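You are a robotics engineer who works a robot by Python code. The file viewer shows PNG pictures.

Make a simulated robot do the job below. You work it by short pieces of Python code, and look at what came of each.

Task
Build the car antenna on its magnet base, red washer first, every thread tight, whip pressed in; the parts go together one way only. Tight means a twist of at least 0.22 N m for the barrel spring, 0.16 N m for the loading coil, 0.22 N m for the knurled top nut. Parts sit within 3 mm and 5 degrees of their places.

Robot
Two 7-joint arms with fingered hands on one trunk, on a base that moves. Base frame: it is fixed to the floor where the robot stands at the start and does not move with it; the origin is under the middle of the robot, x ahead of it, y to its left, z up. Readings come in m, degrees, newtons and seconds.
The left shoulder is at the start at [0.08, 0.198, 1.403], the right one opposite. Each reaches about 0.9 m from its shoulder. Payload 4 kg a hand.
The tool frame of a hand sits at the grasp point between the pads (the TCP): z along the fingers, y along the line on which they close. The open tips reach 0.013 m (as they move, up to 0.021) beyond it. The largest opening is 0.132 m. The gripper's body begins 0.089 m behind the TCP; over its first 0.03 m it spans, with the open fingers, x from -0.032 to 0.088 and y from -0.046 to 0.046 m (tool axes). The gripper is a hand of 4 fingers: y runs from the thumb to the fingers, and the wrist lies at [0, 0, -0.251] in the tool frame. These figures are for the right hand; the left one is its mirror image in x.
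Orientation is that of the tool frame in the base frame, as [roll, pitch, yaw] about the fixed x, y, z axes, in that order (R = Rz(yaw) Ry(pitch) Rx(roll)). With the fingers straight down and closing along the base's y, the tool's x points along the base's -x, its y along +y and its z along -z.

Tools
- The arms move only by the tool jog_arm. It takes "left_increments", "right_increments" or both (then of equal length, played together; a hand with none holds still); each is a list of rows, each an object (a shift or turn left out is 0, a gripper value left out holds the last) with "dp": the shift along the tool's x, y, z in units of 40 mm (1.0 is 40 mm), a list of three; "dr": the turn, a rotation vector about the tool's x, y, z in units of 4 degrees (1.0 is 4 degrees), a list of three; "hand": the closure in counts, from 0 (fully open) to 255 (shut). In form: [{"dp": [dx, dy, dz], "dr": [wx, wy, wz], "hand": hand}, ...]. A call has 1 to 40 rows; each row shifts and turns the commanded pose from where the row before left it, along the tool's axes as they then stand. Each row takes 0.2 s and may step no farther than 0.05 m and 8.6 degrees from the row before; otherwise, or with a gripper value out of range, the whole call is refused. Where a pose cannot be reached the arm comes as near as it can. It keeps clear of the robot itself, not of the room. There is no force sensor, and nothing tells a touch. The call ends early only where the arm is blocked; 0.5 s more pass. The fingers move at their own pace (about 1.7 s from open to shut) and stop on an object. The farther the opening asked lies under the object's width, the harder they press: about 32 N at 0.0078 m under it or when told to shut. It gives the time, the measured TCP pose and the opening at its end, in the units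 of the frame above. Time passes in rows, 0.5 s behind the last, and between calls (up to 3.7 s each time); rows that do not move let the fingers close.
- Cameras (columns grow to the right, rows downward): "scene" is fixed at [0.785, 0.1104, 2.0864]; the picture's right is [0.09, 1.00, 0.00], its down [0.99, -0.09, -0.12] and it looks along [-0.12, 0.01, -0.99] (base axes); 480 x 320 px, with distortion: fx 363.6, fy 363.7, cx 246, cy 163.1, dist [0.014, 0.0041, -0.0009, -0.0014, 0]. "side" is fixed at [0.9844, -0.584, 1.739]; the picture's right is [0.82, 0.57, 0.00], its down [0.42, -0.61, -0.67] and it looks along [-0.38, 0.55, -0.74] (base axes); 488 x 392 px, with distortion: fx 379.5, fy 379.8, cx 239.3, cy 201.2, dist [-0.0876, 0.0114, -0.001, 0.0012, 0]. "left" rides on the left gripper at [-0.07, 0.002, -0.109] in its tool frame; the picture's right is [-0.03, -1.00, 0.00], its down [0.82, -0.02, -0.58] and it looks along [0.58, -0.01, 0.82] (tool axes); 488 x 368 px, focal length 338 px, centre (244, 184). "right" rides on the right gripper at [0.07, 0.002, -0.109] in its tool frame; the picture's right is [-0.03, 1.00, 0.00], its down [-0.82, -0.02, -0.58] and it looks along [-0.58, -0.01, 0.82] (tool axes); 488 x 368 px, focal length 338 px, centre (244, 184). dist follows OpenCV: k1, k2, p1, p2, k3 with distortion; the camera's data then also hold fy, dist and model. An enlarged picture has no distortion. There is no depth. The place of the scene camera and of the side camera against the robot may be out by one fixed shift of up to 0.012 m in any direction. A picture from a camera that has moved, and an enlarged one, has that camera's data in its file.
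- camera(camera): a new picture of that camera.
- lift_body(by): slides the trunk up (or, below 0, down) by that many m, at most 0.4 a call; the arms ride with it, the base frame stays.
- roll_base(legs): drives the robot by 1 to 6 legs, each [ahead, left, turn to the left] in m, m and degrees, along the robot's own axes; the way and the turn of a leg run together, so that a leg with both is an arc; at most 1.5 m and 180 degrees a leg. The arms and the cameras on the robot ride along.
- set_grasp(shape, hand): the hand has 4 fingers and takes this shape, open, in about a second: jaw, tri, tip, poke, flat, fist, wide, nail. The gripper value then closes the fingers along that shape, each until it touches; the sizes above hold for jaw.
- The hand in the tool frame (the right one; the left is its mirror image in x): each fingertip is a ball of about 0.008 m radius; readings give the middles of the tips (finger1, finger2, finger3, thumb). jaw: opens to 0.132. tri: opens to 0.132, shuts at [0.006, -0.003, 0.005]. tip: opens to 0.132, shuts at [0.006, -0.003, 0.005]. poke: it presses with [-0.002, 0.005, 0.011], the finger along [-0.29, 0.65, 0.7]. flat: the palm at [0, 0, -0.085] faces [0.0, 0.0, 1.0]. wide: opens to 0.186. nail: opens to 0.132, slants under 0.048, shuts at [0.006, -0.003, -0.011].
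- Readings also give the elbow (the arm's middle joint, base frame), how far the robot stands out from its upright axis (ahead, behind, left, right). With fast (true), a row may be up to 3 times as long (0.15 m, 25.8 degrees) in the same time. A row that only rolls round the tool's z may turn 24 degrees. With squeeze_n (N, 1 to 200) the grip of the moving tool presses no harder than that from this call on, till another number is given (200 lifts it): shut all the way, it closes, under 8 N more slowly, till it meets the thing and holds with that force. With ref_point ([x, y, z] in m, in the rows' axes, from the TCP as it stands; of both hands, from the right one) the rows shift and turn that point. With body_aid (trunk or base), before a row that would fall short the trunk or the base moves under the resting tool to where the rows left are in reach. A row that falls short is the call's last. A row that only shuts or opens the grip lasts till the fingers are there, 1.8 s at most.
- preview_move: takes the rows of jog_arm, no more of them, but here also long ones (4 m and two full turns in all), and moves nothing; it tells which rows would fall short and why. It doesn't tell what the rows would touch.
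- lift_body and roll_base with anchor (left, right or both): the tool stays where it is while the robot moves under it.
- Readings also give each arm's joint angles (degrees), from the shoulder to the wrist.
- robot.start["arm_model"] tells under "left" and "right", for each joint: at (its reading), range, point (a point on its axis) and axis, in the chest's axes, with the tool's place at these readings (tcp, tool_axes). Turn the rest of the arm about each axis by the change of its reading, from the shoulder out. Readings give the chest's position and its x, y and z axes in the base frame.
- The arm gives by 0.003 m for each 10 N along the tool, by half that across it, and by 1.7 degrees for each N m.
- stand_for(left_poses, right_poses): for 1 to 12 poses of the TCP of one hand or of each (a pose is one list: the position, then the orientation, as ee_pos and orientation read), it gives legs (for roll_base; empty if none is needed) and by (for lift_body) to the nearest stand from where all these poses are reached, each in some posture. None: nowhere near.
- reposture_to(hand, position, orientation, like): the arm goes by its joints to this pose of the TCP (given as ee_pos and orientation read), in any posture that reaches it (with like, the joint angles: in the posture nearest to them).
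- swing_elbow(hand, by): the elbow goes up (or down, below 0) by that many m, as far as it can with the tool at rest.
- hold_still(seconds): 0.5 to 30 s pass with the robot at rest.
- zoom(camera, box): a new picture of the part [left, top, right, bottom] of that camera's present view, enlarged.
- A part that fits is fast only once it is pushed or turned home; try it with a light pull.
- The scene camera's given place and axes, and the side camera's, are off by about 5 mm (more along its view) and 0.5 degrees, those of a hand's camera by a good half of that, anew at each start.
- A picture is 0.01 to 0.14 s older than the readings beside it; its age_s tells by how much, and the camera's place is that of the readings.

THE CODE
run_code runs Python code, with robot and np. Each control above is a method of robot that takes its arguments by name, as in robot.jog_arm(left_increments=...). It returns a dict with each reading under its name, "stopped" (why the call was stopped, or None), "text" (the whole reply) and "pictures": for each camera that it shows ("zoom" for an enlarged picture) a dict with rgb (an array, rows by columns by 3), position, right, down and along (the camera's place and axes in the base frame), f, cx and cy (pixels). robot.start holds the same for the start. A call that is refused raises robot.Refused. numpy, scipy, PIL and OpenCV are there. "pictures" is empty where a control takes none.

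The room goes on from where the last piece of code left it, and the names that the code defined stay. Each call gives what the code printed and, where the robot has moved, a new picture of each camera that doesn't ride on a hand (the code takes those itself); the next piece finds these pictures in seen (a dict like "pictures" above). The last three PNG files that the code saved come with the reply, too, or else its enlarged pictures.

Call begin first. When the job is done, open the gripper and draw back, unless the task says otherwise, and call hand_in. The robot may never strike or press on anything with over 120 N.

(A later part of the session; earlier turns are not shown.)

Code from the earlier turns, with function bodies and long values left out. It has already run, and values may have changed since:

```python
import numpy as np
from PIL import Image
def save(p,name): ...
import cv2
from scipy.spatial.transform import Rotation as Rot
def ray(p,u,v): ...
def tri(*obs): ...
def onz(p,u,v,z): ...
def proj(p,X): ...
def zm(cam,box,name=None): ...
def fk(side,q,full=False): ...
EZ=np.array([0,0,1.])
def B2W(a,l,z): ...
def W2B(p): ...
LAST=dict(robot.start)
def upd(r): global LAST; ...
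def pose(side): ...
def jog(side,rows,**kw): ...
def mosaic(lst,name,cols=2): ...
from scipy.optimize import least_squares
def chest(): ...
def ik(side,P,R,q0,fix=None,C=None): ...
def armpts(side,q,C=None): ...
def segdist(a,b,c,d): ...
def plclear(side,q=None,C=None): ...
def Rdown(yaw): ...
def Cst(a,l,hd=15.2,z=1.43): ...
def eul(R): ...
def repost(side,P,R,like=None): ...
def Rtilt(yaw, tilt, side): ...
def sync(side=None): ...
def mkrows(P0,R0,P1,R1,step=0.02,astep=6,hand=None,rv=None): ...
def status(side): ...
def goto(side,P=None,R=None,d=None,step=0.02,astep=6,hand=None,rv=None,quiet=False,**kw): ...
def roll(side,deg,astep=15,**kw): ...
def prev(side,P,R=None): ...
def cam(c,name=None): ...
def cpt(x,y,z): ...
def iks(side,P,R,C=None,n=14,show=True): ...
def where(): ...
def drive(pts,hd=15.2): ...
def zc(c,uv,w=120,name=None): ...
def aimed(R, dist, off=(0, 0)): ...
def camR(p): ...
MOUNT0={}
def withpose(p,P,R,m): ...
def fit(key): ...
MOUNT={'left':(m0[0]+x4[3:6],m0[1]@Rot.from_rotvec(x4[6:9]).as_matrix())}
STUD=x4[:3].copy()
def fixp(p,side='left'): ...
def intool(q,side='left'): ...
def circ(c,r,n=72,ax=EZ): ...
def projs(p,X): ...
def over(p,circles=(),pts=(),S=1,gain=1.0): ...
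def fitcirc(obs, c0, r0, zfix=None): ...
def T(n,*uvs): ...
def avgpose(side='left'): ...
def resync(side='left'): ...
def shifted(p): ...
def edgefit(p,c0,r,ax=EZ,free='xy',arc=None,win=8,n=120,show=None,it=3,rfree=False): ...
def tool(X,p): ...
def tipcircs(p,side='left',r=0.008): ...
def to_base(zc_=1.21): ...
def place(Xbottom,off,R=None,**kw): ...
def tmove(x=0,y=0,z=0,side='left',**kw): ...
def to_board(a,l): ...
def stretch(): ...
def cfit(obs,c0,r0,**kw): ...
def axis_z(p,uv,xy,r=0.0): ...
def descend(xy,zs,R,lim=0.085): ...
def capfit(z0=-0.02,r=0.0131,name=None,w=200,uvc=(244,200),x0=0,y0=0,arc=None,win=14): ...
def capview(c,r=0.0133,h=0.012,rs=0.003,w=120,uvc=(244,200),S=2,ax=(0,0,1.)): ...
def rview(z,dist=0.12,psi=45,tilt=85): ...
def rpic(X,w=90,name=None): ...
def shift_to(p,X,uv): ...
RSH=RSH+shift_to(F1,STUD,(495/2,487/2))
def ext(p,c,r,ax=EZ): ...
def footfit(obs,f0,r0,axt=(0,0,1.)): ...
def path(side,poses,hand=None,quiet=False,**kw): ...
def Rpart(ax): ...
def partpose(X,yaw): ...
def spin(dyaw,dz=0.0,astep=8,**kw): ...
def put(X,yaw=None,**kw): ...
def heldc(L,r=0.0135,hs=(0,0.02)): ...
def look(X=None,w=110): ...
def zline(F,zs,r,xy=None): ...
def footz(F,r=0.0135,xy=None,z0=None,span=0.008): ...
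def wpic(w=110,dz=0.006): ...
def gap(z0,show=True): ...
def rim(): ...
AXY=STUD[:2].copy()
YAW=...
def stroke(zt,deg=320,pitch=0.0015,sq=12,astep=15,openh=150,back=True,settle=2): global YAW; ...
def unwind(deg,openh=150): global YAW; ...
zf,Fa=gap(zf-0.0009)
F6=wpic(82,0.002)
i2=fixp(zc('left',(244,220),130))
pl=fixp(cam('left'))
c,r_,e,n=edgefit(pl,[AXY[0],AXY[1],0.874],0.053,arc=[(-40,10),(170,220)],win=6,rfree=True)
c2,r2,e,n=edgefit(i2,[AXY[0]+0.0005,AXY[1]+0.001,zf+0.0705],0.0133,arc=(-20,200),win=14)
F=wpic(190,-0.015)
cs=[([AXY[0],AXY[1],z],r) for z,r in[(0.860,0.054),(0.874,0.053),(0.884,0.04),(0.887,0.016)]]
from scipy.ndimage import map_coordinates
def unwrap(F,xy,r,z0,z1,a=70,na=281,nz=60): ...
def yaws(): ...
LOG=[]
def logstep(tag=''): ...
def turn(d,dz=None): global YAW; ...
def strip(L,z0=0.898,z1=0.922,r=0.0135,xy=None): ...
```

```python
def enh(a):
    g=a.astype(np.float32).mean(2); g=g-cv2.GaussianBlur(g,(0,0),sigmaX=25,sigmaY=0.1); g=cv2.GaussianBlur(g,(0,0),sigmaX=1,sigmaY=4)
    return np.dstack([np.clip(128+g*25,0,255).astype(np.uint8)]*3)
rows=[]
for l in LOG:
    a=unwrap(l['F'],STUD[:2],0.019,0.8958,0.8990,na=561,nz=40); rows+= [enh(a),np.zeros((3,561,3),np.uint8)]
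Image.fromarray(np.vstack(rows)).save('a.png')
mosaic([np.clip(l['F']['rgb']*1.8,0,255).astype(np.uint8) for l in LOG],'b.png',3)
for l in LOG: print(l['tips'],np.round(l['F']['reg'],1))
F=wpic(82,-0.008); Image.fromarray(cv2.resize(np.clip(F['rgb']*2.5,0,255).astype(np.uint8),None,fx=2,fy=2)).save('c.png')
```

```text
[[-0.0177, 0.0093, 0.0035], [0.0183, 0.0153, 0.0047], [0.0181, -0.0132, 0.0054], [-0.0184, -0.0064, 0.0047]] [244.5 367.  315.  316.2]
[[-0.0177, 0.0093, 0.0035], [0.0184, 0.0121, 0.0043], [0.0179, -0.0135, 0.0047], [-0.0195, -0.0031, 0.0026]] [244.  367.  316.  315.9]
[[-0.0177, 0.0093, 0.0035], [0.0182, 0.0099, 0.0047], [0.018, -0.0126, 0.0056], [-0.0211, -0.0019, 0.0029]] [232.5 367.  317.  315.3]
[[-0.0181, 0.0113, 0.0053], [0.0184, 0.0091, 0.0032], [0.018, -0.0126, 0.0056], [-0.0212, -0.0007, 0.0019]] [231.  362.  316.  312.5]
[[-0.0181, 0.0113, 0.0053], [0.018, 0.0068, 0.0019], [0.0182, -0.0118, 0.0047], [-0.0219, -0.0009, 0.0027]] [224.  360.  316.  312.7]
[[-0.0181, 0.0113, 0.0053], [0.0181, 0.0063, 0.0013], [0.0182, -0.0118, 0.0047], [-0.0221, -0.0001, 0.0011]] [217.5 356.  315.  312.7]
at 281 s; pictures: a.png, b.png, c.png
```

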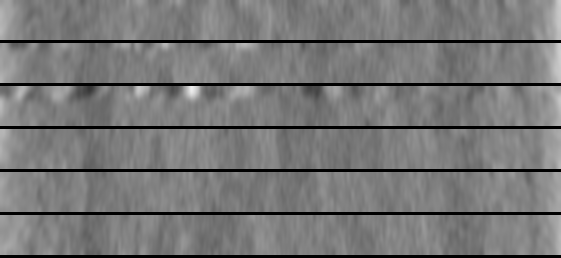

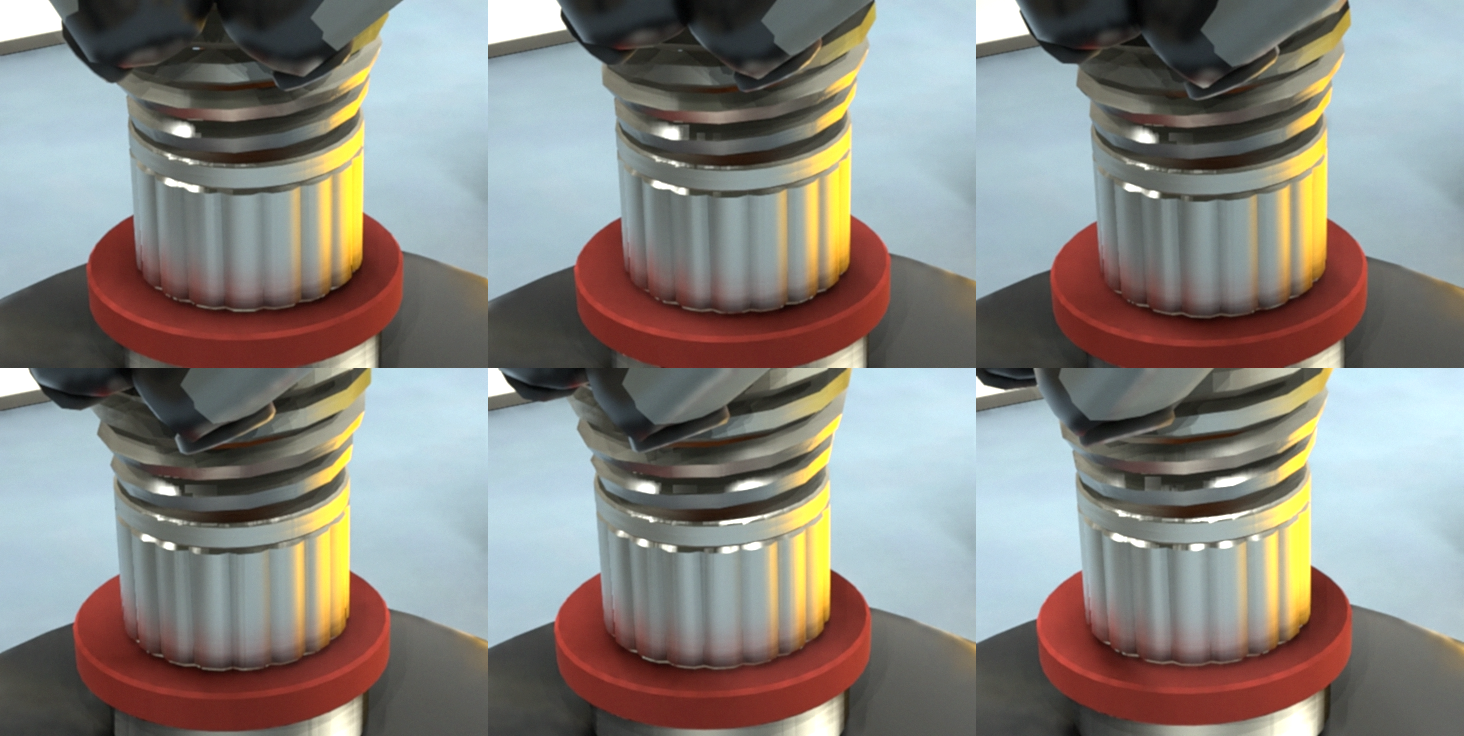

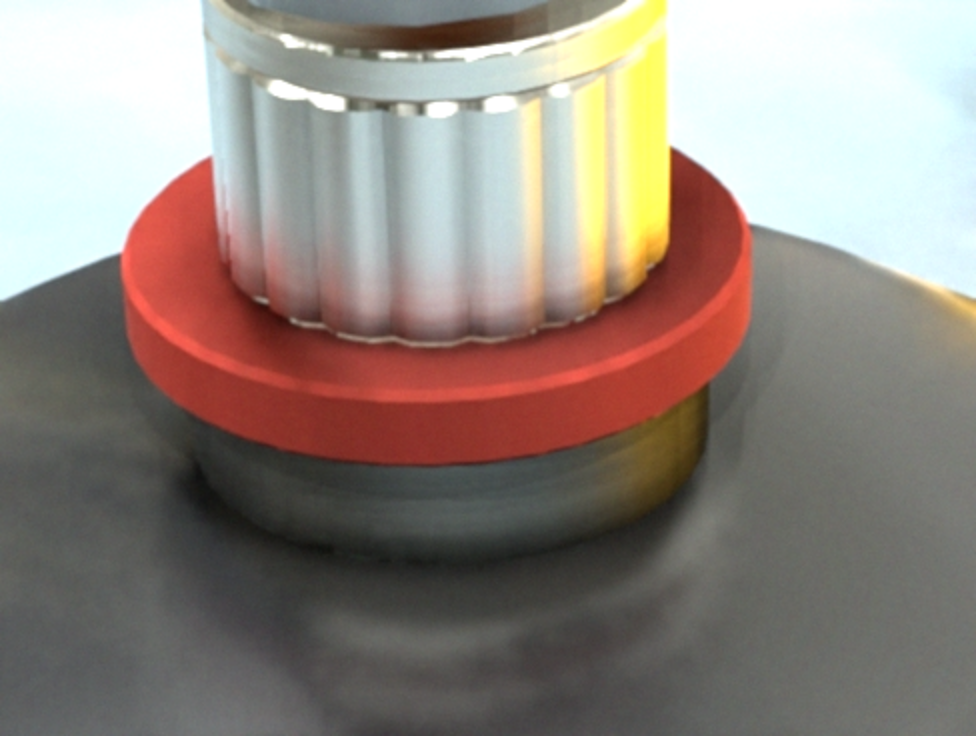

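```python
TILES=[(0,0,163,123),(325,0,488,123),(163,245,326,368),(163,0,326,123),(80,200,243,323),(250,200,413,323)]
def snap():
    out=[]; P,R=pose('left')
    for b in TILES:
        p=zm('left',b); out.append(withpose(p,P,R,MOUNT['left']))
    return dict(t=out,P=P,R=R)
def relmove(A,B,zpl=0.868,excl=0.062,show=None):
    """small move of the hand between two snaps, from the bench seen by its camera: turn (deg, world axes) and shift (mm)"""
    X=[];UV=[];K=[]; vis=[]
    for k,(a,b) in enumerate(zip(A['t'],B['t'])):
        ga=cv2.GaussianBlur(cv2.cvtColor(a['rgb'],cv2.COLOR_RGB2GRAY),(0,0),1.2); gb=cv2.GaussianBlur(cv2.cvtColor(b['rgb'],cv2.COLOR_RGB2GRAY),(0,0),1.2)
        def bg(p):
            im=cv2.GaussianBlur(p['rgb'],(0,0),2).astype(int); mx=im.max(2); mn=im.min(2)
            return ((mx>110)|((mx-mn)>18)&(mx>45)).astype(np.uint8)
        m=cv2.erode(cv2.morphologyEx(bg(a)&bg(b),cv2.MORPH_CLOSE,np.ones((15,15))),np.ones((31,31)))
        pts=cv2.goodFeaturesToTrack(ga,80,0.01,14,mask=m,blockSize=7); v=a['rgb'].copy(); vis.append(v)
        if pts is None: continue
        p1,st,er=cv2.calcOpticalFlowPyrLK(ga,gb,pts,None,winSize=(25,25),maxLevel=3); p0,st2,_=cv2.calcOpticalFlowPyrLK(gb,ga,p1,None,winSize=(25,25),maxLevel=3)
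        for u,w,z in zip(pts[:,0],p1[:,0],p0[:,0]):
            if np.linalg.norm(u-z)>0.3: continue
            Xw=onz(a,*u,zpl)
            if np.linalg.norm(Xw[:2]-AXY)<excl: continue
            if W2B(Xw)[0]<0.428: Xw=onz(a,*u,0.0)
            X.append(Xw);UV.append(w);K.append(k)
    X=np.array(X);UV=np.array(UV);K=np.array(K)
    def f(x,prior=True):
        P=A['P']+x[3:]*1e-3; R=Rot.from_rotvec(np.radians(x[:3])).as_matrix()@A['R']; e=np.zeros((len(X),2))
        for k in set(K): e[K==k]=projs(withpose(B['t'][k],P,R,MOUNT['left']),X[K==k])-UV[K==k]
        return np.r_[e.ravel(),x[:2]*0.5]
    s=least_squares(f,np.zeros(6),loss='soft_l1',f_scale=0.5); s=least_squares(f,s.x,loss='cauchy',f_scale=0.3)
    e=np.linalg.norm(s.fun[:-2].reshape(-1,2),axis=1); inl=e<0.7
    J=s.jac; sd=np.sqrt(np.diag(np.linalg.pinv(J.T@J)))*0.3
    if show:
        for k,u,i in zip(K,UV,inl): cv2.circle(vis[k],(int(u[0]),int(u[1])),3,(0,255,0) if i else (255,0,0),1)
        mosaic(vis,show,3)
    print('turn deg',np.round(s.x[:3],3),'shift mm',np.round(s.x[3:],2),'n',inl.sum(),'/',len(X),'tiles',sorted(set(K[inl].tolist())),'sd yaw',round(sd[2],3),'=> torque',round(-s.x[2]/1.7,3))
    return s.x
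SA=snap(); ya=yaws()[:2]; Fa=wpic(82,0.002)
jog('left',[{'hand':170}]); jog('left',[{}])
SB=snap(); yb=yaws()[:2]; Fb=wpic(82,0.002); print(ya,yb)
relmove(SA,SB,show='a.png')
Image.fromarray(strip([{'F':Fa},{'F':Fb}])).save('b.png'); print(Fa['reg'],Fb['reg'])
```

```text
(np.float64(21.313901870487072), np.float64(21.5)) (np.float64(20.89576741489798), np.float64(20.899999999999995))
turn deg [ 0.475 -0.992  0.004] shift mm [-1.26 -0.68  0.63] n 50 / 114 tiles [0, 1, 2, 4] sd yaw 0.007 => torque -0.002
(np.float64(217.5), np.float64(308.6), np.int64(315), np.float64(312.6672814661436)) (np.float64(207.0), np.float64(303.6666666666667), np.int64(312), np.float64(313.28299069504635))
at 282 s; pictures: scene, side, a.png, b.png
```

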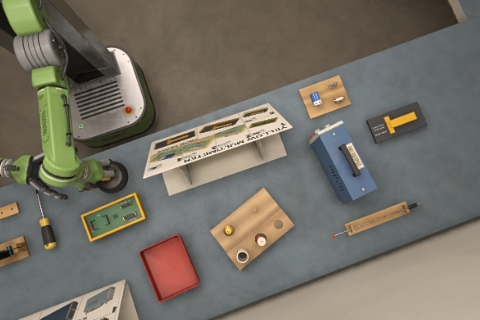

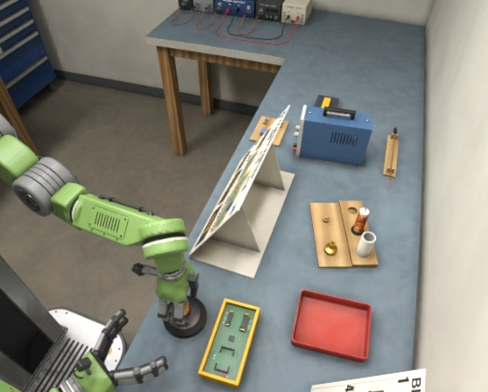

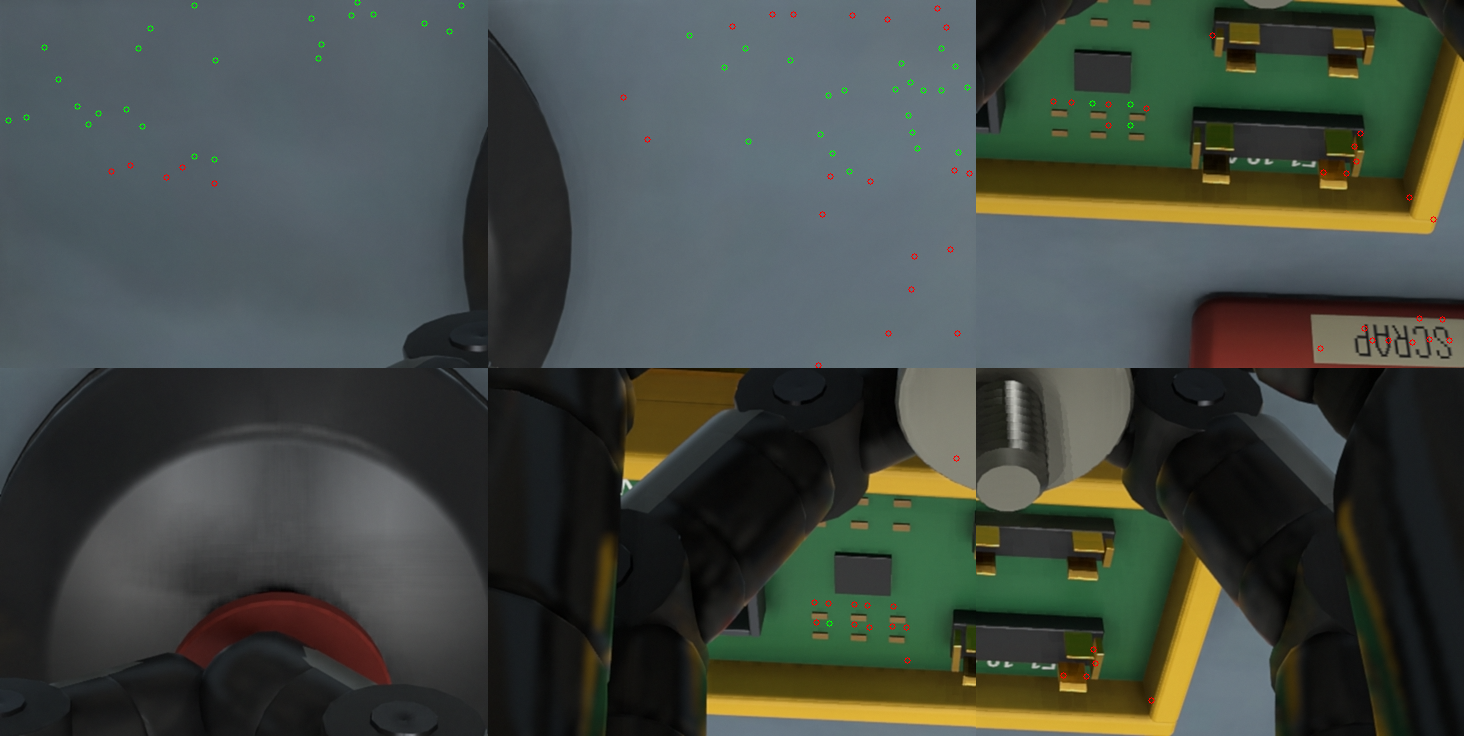

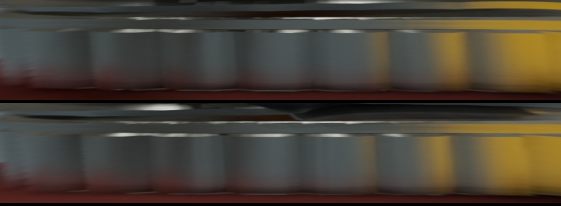

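```python
import inspect
def relmove(A,B,zpl=0.872,excl=0.066,show=None,thr=4e-5):
    X=[];UV=[];K=[]; vis=[]
    for k,(a,b) in enumerate(zip(A['t'],B['t'])):
        ga=cv2.GaussianBlur(cv2.cvtColor(a['rgb'],cv2.COLOR_RGB2GRAY),(0,0),1.2); gb=cv2.GaussianBlur(cv2.cvtColor(b['rgb'],cv2.COLOR_RGB2GRAY),(0,0),1.2)
        gb=np.clip(gb*np.median((ga+1.)/(gb+1.)),0,255).astype(np.uint8)
        def bg(p):
            im=cv2.GaussianBlur(p['rgb'],(0,0),2).astype(int); mx=im.max(2); mn=im.min(2)
            return ((mx>110)|((mx-mn)>18)&(mx>45)).astype(np.uint8)
        m=cv2.erode(cv2.morphologyEx(bg(a)&bg(b),cv2.MORPH_CLOSE,np.ones((45,45))),np.ones((27,27)))
        m&=(cv2.cornerMinEigenVal(ga,9)>thr).astype(np.uint8)
        pts=cv2.goodFeaturesToTrack(ga,100,0.005,9,mask=m,blockSize=9); v=a['rgb'].copy(); vis.append(v)
        if pts is None: continue
        p1,st,er=cv2.calcOpticalFlowPyrLK(ga,gb,pts,None,winSize=(21,21),maxLevel=2); p0,st2,_=cv2.calcOpticalFlowPyrLK(gb,ga,p1,None,winSize=(21,21),maxLevel=2)
        for u,w,z in zip(pts[:,0],p1[:,0],p0[:,0]):
            if np.linalg.norm(u-z)>0.3 or np.linalg.norm(u-w)<0.25: continue
            Xw=onz(a,*u,zpl)
            if np.linalg.norm(Xw[:2]-AXY)<excl: continue
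            if W2B(Xw)[0]<0.428: Xw=onz(a,*u,0.0)
            X.append(Xw);UV.append(w);K.append(k)
    X=np.array(X);UV=np.array(UV);K=np.array(K)
    def f(x):
        P=A['P']+x[3:]*1e-3; R=Rot.from_rotvec(np.radians(x[:3])).as_matrix()@A['R']; e=np.zeros((len(X),2))
        for k in set(K): e[K==k]=projs(withpose(B['t'][k],P,R,MOUNT['left']),X[K==k])-UV[K==k]
        return np.r_[e.ravel(),x[:2]*1.0]
    s=least_squares(f,np.zeros(6),loss='soft_l1',f_scale=0.5); s=least_squares(f,s.x,loss='cauchy',f_scale=0.3)
    e=np.linalg.norm(s.fun[:-2].reshape(-1,2),axis=1); inl=e<0.7
    J=s.jac; sd=np.sqrt(np.diag(np.linalg.pinv(J.T@J)))*0.25
    if show:
        for k,u,i in zip(K,UV,inl): cv2.circle(vis[k],(int(u[0]),int(u[1])),3,(0,255,0) if i else (255,0,0),1)
        mosaic(vis,show,3)
    print('turn deg',np.round(s.x[:3],3),'shift mm',np.round(s.x[3:],2),'n',inl.sum(),'/',len(X),'tiles',sorted(set(K[inl].tolist())),'sd yaw',round(sd[2],3),'=> torque',round(-s.x[2]/1.7,3))
    return s.x
relmove(SA,SB,show='a.png')
```

```text
turn deg [ 0.045 -0.287 -0.552] shift mm [0.89 1.49 1.82] n 77 / 93 tiles [2, 4, 5] sd yaw 0.015 => torque 0.324
at 282 s; pictures: a.png
```

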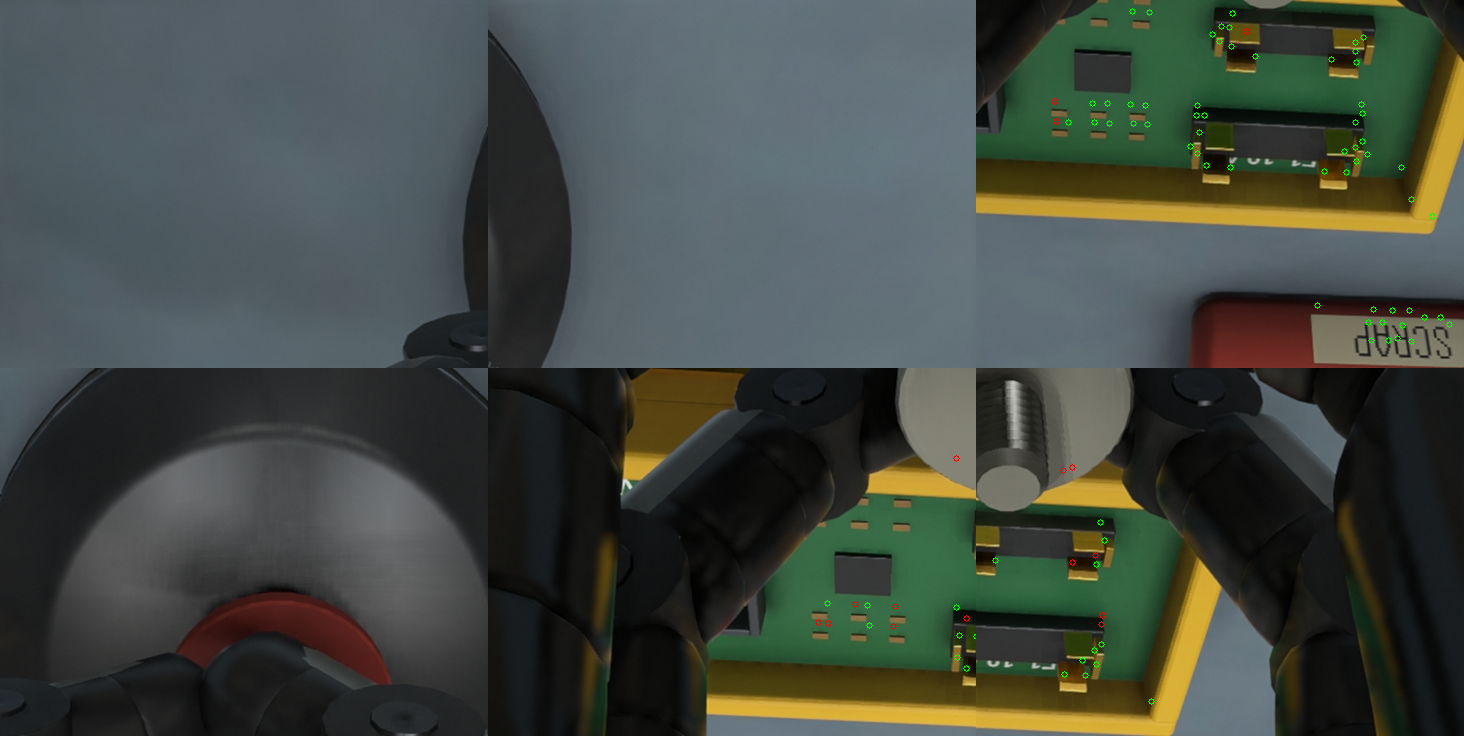

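```python
jog('left',[{'hand':140}]); resync(); goto('left',[AXY[0]-0.004,AXY[1]+0.003,0.985],Rdown(YAW),step=0.015)
def survey(ztop,rtop,dyaws=(-100,100,100),w=150,show='a.png',h=0.012,rs=0.003):
    global YAW
    V=[]
    for d in dyaws:
        roll('left',-d,astep=20,quiet=True); YAW+=d
        V.append(fixp(zc('left',proj(fixp(cam('left')),[AXY[0],AXY[1],ztop]),w)))
    return V
AXY=AXY+[-0.004,0.003]
pl=fixp(cam('left'))
V=survey(0.9715,0.0133,w=100)
cs=[([AXY[0],AXY[1],0.9715],0.0133),([AXY[0],AXY[1],0.9835],0.003)]
mosaic([over(v,cs,[],1,1.2) for v in V]+[pl['rgb']],'a.png',2); print(YAW)
```

```text
left t 284.2 P [ 0.6376 -0.3305  0.9839] B [ 0.5286 -0.4861  0.9839] ori [-179.9, -0.2, 20.9] err mm [ 1.  -0.4 -1.1] deg [ 0.16 -0.15 -0.1 ] w 0.0592 q [-6.8, 8.3, 47.0, 48.3, 133.0, 129.8, 56.2] plc 0.19 chest z 1.4336
121
at 289 s; pictures: scene, side, a.png
```

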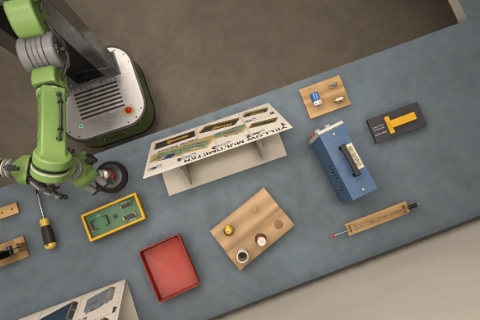

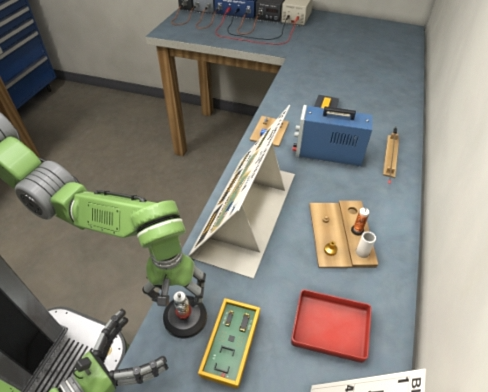

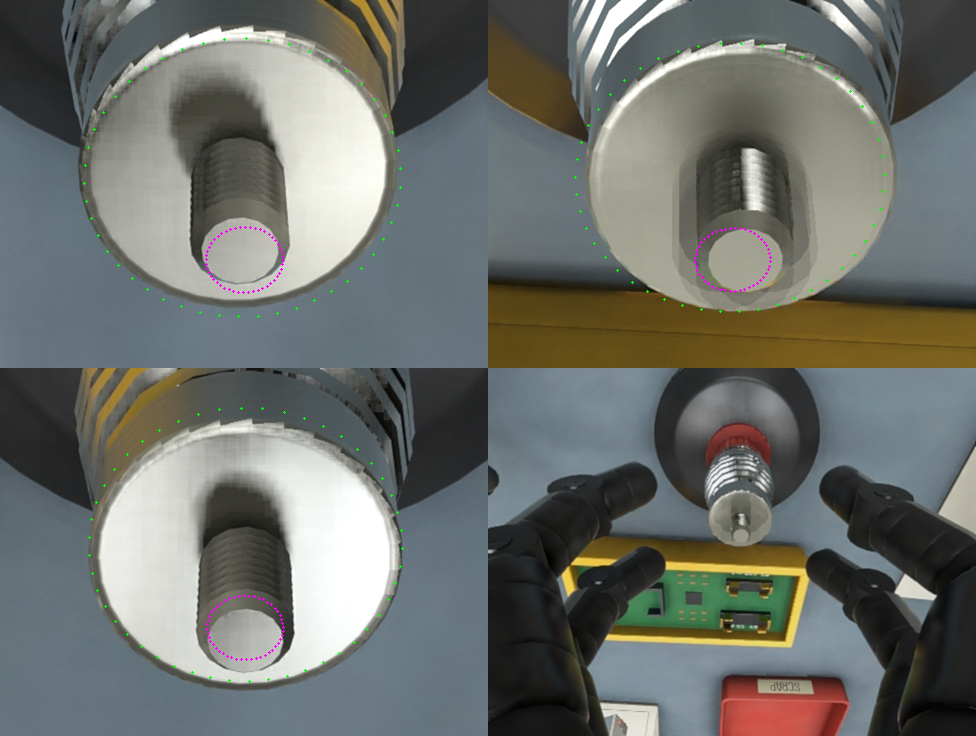

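```python
X,res=tri((V[0],240,250),(V[1],745-488,259),(V[2],246,640-368)); print('spring stud top',X,res)
STUD2=X.copy(); AXY=X[:2].copy()
print('case near top edge',[np.round(W2B(onz(pl,u,v,0.888)),3) for u,v in[(806-488,562-368),(690-488,556-368)]],'near foot',[np.round(W2B(onz(pl,u,v,0.861)),3) for u,v in[(800-488,546-368),(605-488,536-368)]])
print('axis',W2B(X))
def holdpose(back=0.0,up=0.0,psi=65,tilt=73,ztip=0.873):
    R=Rtilt(psi,tilt,'right'); tip=np.array([AXY[0],AXY[1],ztip]); h=np.array([np.cos(np.radians(psi)),np.sin(np.radians(psi)),0])
    return tip-R@np.array([-0.018,0,0.005])-h*(back+0.003)+EZ*up,R
P,R=holdpose(); print(W2B(P)); iks('right',P,R,n=6)
for y in(-0.082,0.082):
    for z in(0.0,-0.03,-0.06): print(np.round(W2B(P+R@np.array([-0.029,y,z])),3))
print('cam corner',np.round(W2B(P+R@np.array([0.088,0,-0.094])),3))
```

```text
spring stud top [ 0.636  -0.3292  0.9837] [0.0001 0.     0.0001]
case near top edge [array([ 0.606, -0.422,  0.888]), array([ 0.611, -0.509,  0.888])] near foot [array([ 0.609, -0.421,  0.861]), array([ 0.619, -0.581,  0.861])]
axis [ 0.5275 -0.4845  0.9837]
[ 0.5258 -0.4864  0.8917]
   23 [-25.  11.  -3.  60. 102. -29.  -6.]
   14 [-25.   9.   4.  56. -91.  29. 158.]
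   3 [-25.  -1.  49.   5. 134. -36. -38.]
[ 0.458 -0.44   0.864]
[ 0.439 -0.462  0.873]
[ 0.421 -0.484  0.881]
[ 0.583 -0.546  0.864]
[ 0.564 -0.568  0.873]
[ 0.546 -0.59   0.881]
cam corner [ 0.484 -0.535  1.003]
at 289 s; pictures: none, as the robot has not moved
```

```python
resync(); YAW=65; goto('left',[AXY[0],AXY[1],1.04],Rdown(YAW),step=0.02,astep=8)
sync('right')
ok=goto('right',*holdpose(0.09,0.03),step=0.012,astep=3)
ok=ok and goto('right',*holdpose(0.0,0.012),step=0.012)
def rfull():
    p=cam('right'); p['position']=p['position']+RSH; p['avg']=pose('right'); return p
p=rfull()
cs=[([AXY[0],AXY[1],0.875],0.0525),([AXY[0],AXY[1],0.8995],0.019)]+tipcircs(p,'right')
Image.fromarray(over(p,cs,[],2,1.6)).save('a.png'); zm('side',[130,270,230,370],'b.png')
```

```text
left t 290.9 P [ 0.6366 -0.3285  1.0393] B [ 0.5282 -0.4839  1.0393] ori [179.8, 0.1, 64.5] err mm [ 0.6  0.7 -0.7] deg [-0.18 -0.14 -0.5 ] w 0.0592 q [-6.5, 8.4, 53.7, 48.3, 124.4, 142.3, 90.9] plc 0.208 chest z 1.4336
right t 292.6 P [ 0.5974 -0.4129  0.9213] B [ 0.4682 -0.5551  0.9213] ori [179.0, -73.2, 66.5] err mm [ 0.5  0.2 -0.4] deg [ 0.06 -0.35  0.54] w 0.1315 q [-16.6, -24.2, 39.3, 56.2, 97.6, -37.7, 0.7] plc 0.469 chest z 1.4336
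right t 295.2 P [ 0.6361 -0.3308  0.9025] B [ 0.5271 -0.486   0.9025] ori [179.1, -73.2, 66.3] err mm [ 1.1  0.7 -1.2] deg [ 0.07 -0.32  0.44] w 0.1315 q [-24.4, -1.2, 24.8, 44.0, 105.7, -29.5, -10.0] plc 0.392 chest z 1.4332
at 295 s; pictures: scene, side, a.png, b.png
```

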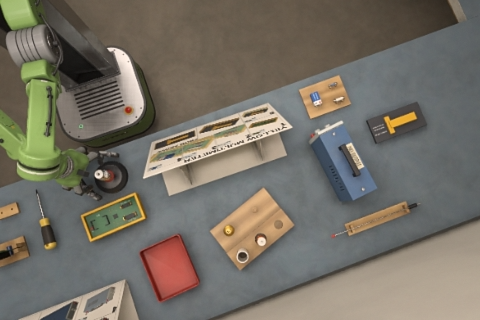

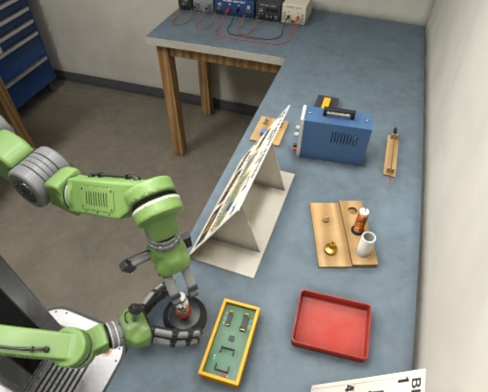

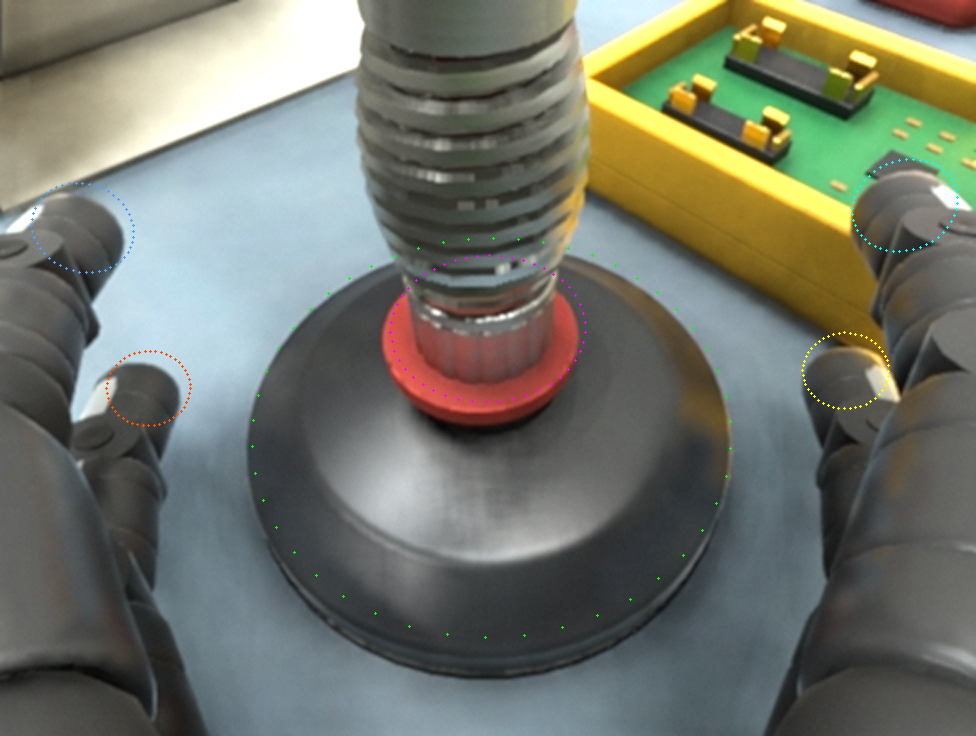

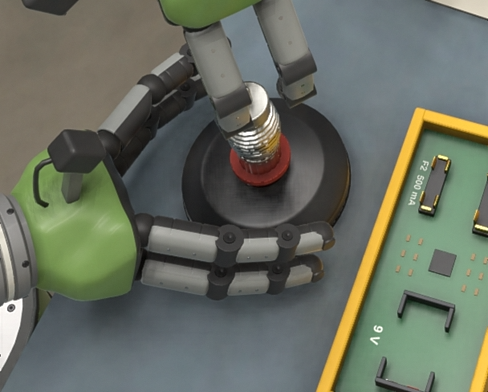

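```python
goto('right',d=[0,0,-0.0108],step=0.004)
p0=rfull()
r=jog('right',[{'hand':45}],squeeze_n=25); r=jog('right',[{'hand':76}]+[{}]*4); print(r['right_width'],r['right_fingertips']); status('right')
p=rfull()
mosaic([np.clip(x['rgb']*1.4,0,255).astype(np.uint8) for x in(p0,p)]+[zm('side',[140,280,230,360])['rgb']],'a.png',3)
```

```text
right t 296.1 P [ 0.6357 -0.3332  0.8917] B [ 0.5261 -0.4882  0.8917] ori [179.1, -73.2, 66.3] err mm [ 0.7 -1.7 -1.2] deg [ 0.07 -0.32  0.44] w 0.1315 q [-24.3, 1.1, 21.3, 43.7, 109.0, -29.8, -13.6] plc 0.396 chest z 1.4332
0.0961 [[0.0177, 0.0537, 0.0045], [-0.0175, 0.0585, 0.0057], [-0.018, -0.0581, 0.0046], [0.0184, -0.0542, 0.0052]]
right t 300.5 P [ 0.6347 -0.332   0.8923] B [ 0.5254 -0.4868  0.8923] ori [178.9, -73.2, 66.4] err mm [-0.3 -0.5 -0.6] deg [ 0.05 -0.37  0.35] w 0.0961 q [-24.5, 1.4, 20.9, 43.6, 109.4, -29.7, -14.0] plc 0.396 chest z 1.4332
at 301 s; pictures: scene, side, a.png
```

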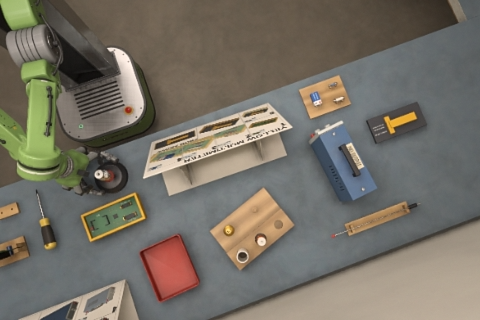

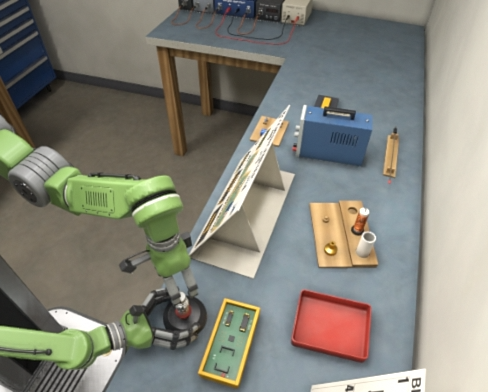

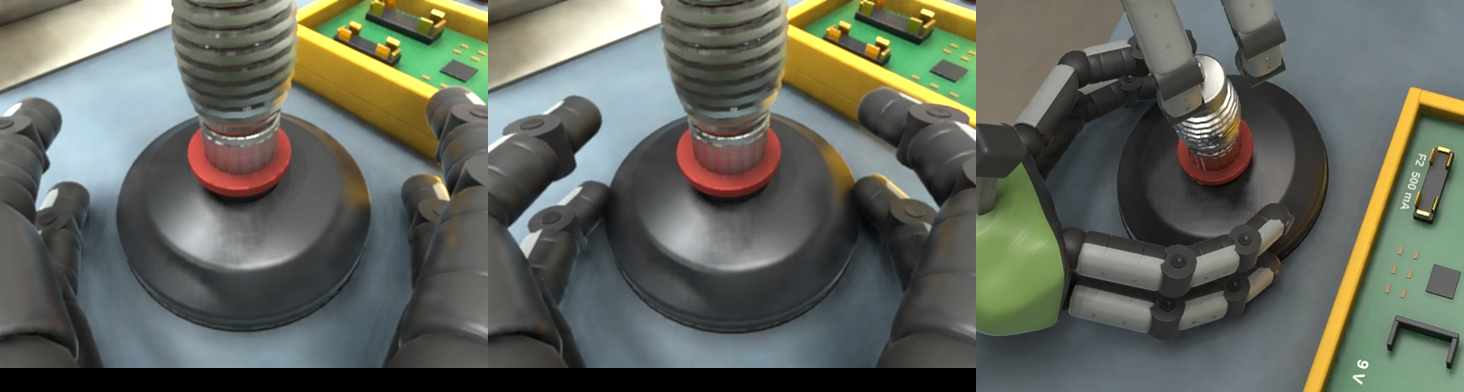

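```python
r=jog('right',[{'hand':92}]+[{}]*3,squeeze_n=28); print(r['right_width'],r['right_fingertips'])
resync(); YAW=92; ok=goto('left',[AXY[0],AXY[1],0.985],Rdown(YAW),step=0.015)
ok=ok and goto('left',[AXY[0],AXY[1],0.9445],Rdown(YAW),step=0.008)
i2=fixp(zc('left',(244,220),130))
mosaic([over(i2,[([AXY[0],AXY[1],0.9715],0.0133)]),cam('left')['rgb'],cam('right')['rgb'],zm('side',[120,250,230,360])['rgb']],'a.png',2)
```

```text
0.091 [[0.0179, 0.0509, 0.0043], [-0.0185, 0.0584, 0.0039], [-0.018, -0.0583, 0.0039], [0.0185, -0.0507, 0.0054]]
left t 304.8 P [ 0.6365 -0.3294  0.9862] B [ 0.5279 -0.4848  0.9862] ori [-179.9, -0.1, 91.8] err mm [ 0.5 -0.2  1.2] deg [ 0.1  0.1 -0.2] w 0.0592 q [-6.7, 11.4, 38.9, 55.8, 129.7, 134.6, 123.9] plc 0.188 chest z 1.4338
left t 306.4 P [ 0.6354 -0.3292  0.9451] B [ 0.5269 -0.4843  0.9451] ori [-179.8, -0.1, 91.8] err mm [-0.6  0.   0.6] deg [ 0.09  0.2  -0.2 ] w 0.0592 q [-6.7, 13.0, 31.8, 56.0, 135.6, 125.7, 129.8] plc 0.182 chest z 1.4338
at 307 s; pictures: scene, side, a.png
```

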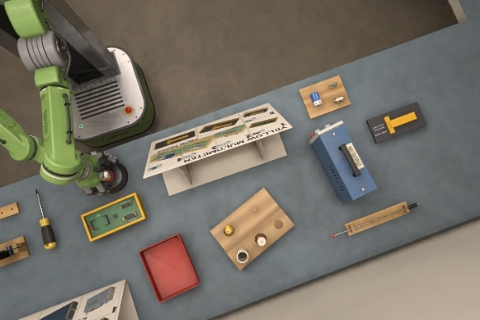

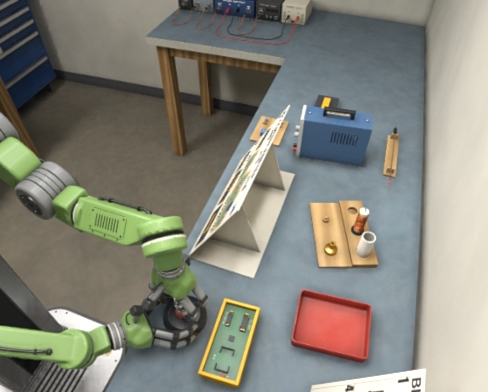

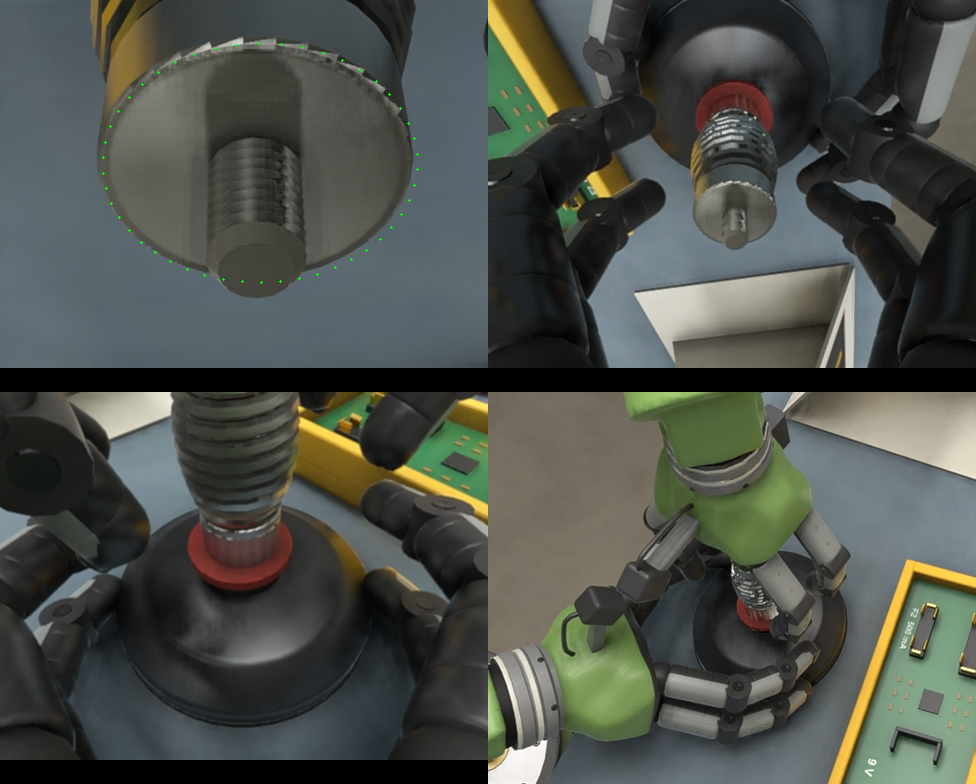

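```python
def rpic2(X,w):
    p=cam('right'); return zc('right',proj(p,X),w)
def wpic2(w=130,dz=0.003):
    global RSH
    keep=RSH; RSH=np.zeros(3)
    try: return wpic(w,dz)
    finally: RSH=keep
WTOP=np.array([AXY[0],AXY[1],0.8995])
def logstep(tag='',pic=None):
    y1,y2,p=yaws(); F=(pic or wpic2)(); Lz=zc('left',(244,170),240)
    w=lambda x:(x+180)%360-180
    LOG.append(dict(yaw=YAW,lag=(w(y1-YAW),w(y2-YAW)),F=F,p=p,Lz=Lz,tips=LAST['left_fingertips'],q=LAST['left_joint angles'],w=LAST['left_width']))
    t=np.array(LAST['left_fingertips'])*1000
    print(tag,YAW,'lag',np.round(LOG[-1]['lag'],2),'w',LAST['left_width'],'tips x',t[:,0].round(1),'y',t[:,1].round(1),'Rtips z',(np.array(LAST['right_fingertips'])[1:3,2]*1000).round(1))
LOG=[]
tmove(0,0.4,0,quiet=True); turn(3,0); logstep('free')
jog('left',[{'hand':255}]+[{}]*2,squeeze_n=20); logstep()
for k in range(4):
    turn(8,0); logstep()
Image.fromarray(strip(LOG,xy=AXY)).save('a.png')
mosaic([l['Lz']['rgb'] for l in LOG],'b.png',3); mosaic([np.clip(l['F']['rgb']*1.5,0,255).astype(np.uint8) for l in LOG],'c.png',3)
```

```text
free 89 lag [0.28 0.4 ] w 0.0592 tips x [-18.1  17.8  18.4 -18.1] y [ 37.   37.6 -38.3 -37.4] Rtips z [4.  3.9]
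 89 lag [-0.11  0.  ] w 0.0089 tips x [-18.3  17.5  18.3 -20.1] y [  9.4  13.4 -13.4  -3.6] Rtips z [4.  3.9]
 81 lag [0.49 0.5 ] w 0.0086 tips x [-18.3  17.8  18.3 -21.3] y [  9.4   9.5 -13.4  -2.1] Rtips z [4.  3.9]
 73 lag [0.58 0.7 ] w 0.0078 tips x [-18.3  17.8  17.8 -21.2] y [  9.4   6.8 -12.8  -1. ] Rtips z [4.  3.9]
 65 lag [0.7 0.8] w 0.0048 tips x [-18.3  17.1  17.8 -22.6] y [ 10.    4.8 -11.2   0.8] Rtips z [4.  3.9]
 57 lag [0.8 0.8] w 0.0013 tips x [-18.   18.1  17.8 -22.2] y [ 11.5   3.2 -10.1   3.2] Rtips z [4.  4.5]
at 317 s; pictures: scene, side, a.png, b.png, c.png
```

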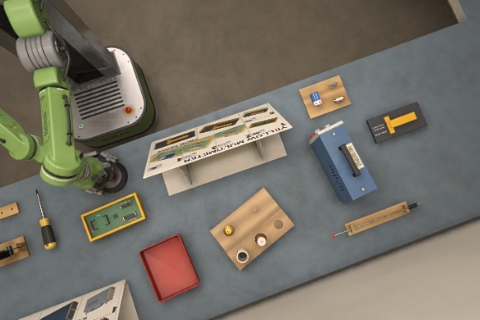

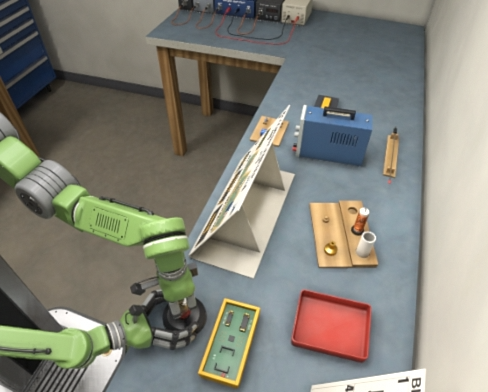

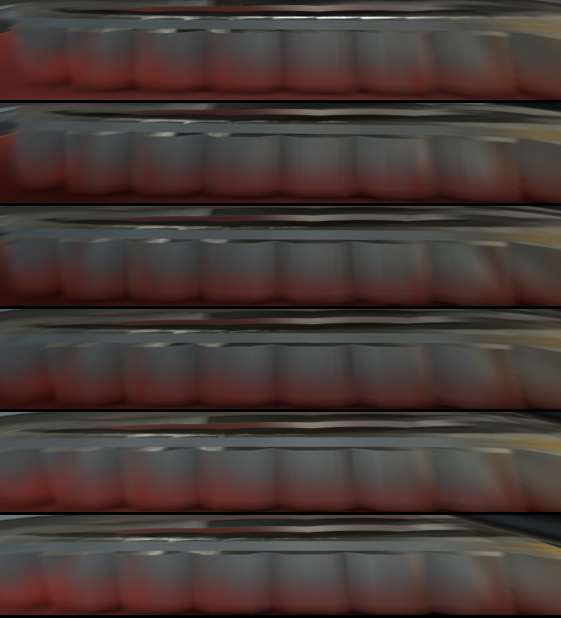

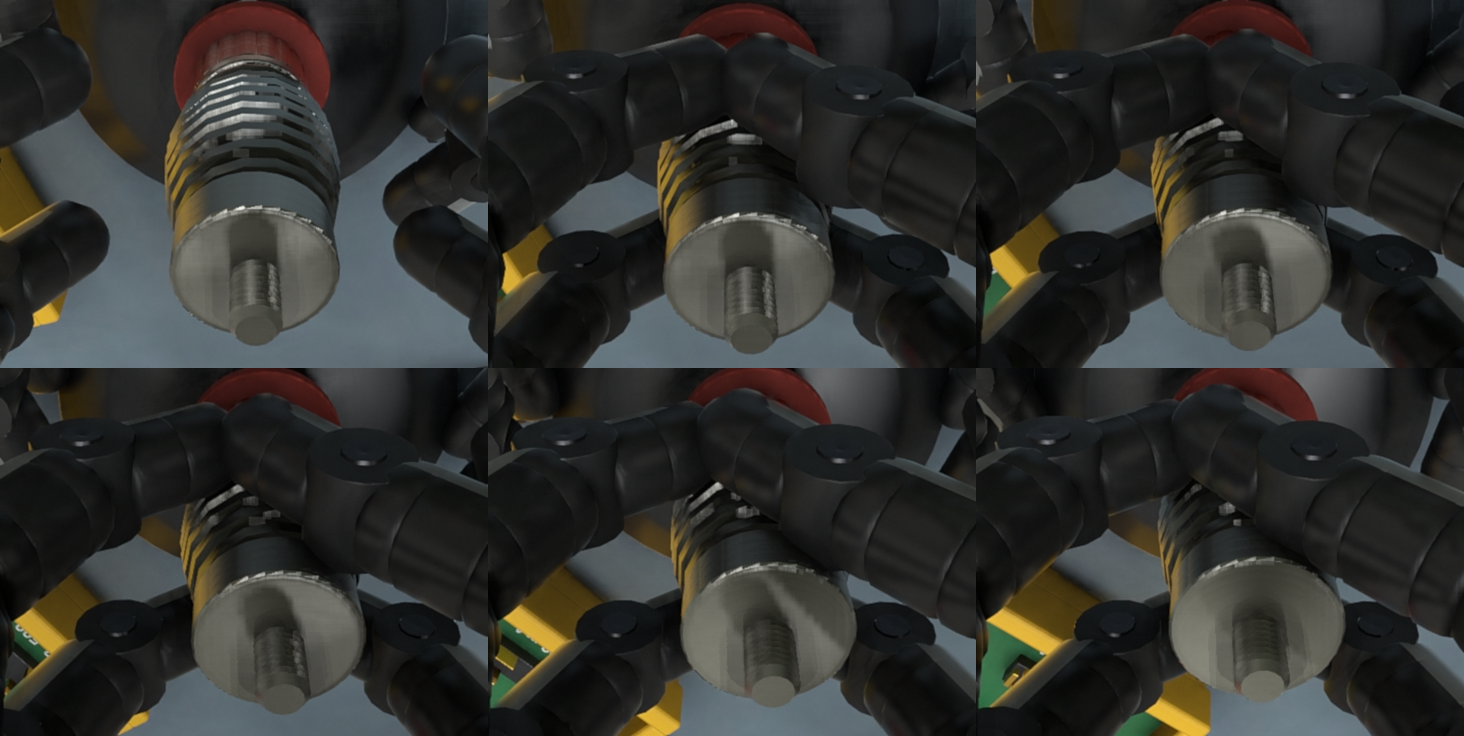

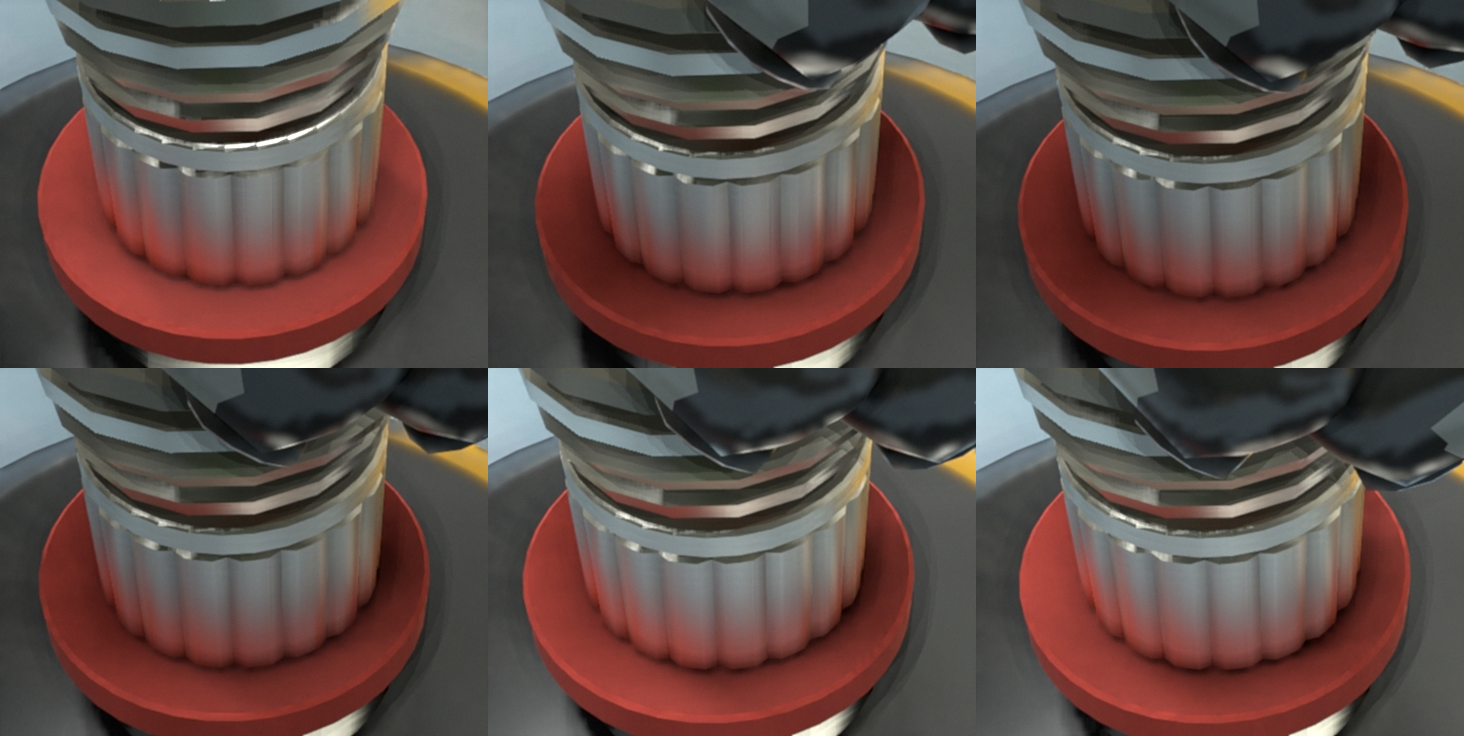

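```python
TILES=[(163,245,326,368),(60,150,223,273),(270,150,433,273),(120,200,283,323),(210,200,373,323),(0,0,163,123)]
SA=snap(); ya=yaws()[:2]; Fa=wpic2(); RA=cam('right')
jog('left',[{'hand':160}]); jog('left',[{}])
SB=snap(); yb=yaws()[:2]; Fb=wpic2(); RB_=cam('right'); print(np.round(ya,2),np.round(yb,2))
relmove(SA,SB,show='a.png',excl=0.085)
Image.fromarray(strip([{'F':Fa},{'F':Fb}],xy=AXY)).save('b.png'); print(Fa['reg'],Fb['reg']); status('left')
```

```text
[57.73 57.8 ] [57.21 57.1 ]
turn deg [ 0.427 -0.145 -0.692] shift mm [-2.96  0.44 -1.16] n 21 / 31 tiles [0, 3, 4] sd yaw 0.022 => torque 0.407
(np.float64(223.5), np.float64(367.0), np.int64(391), np.float64(373.88935596243823)) (np.float64(229.0), np.float64(367.0), np.int64(390), np.float64(379.1949063530126))
left t 321.5 P [ 0.6363 -0.3299  0.9448] B [ 0.5275 -0.4852  0.9448] ori [-179.4, -0.2, 57.1] err mm [-0.1 -0.7  0.3] deg [0.49 0.39 0.1 ] w 0.0512 q [-6.9, 12.0, 35.1, 52.8, 136.0, 124.5, 95.9] plc 0.184 chest z 1.4317
at 322 s; pictures: scene, side, a.png, b.png
```

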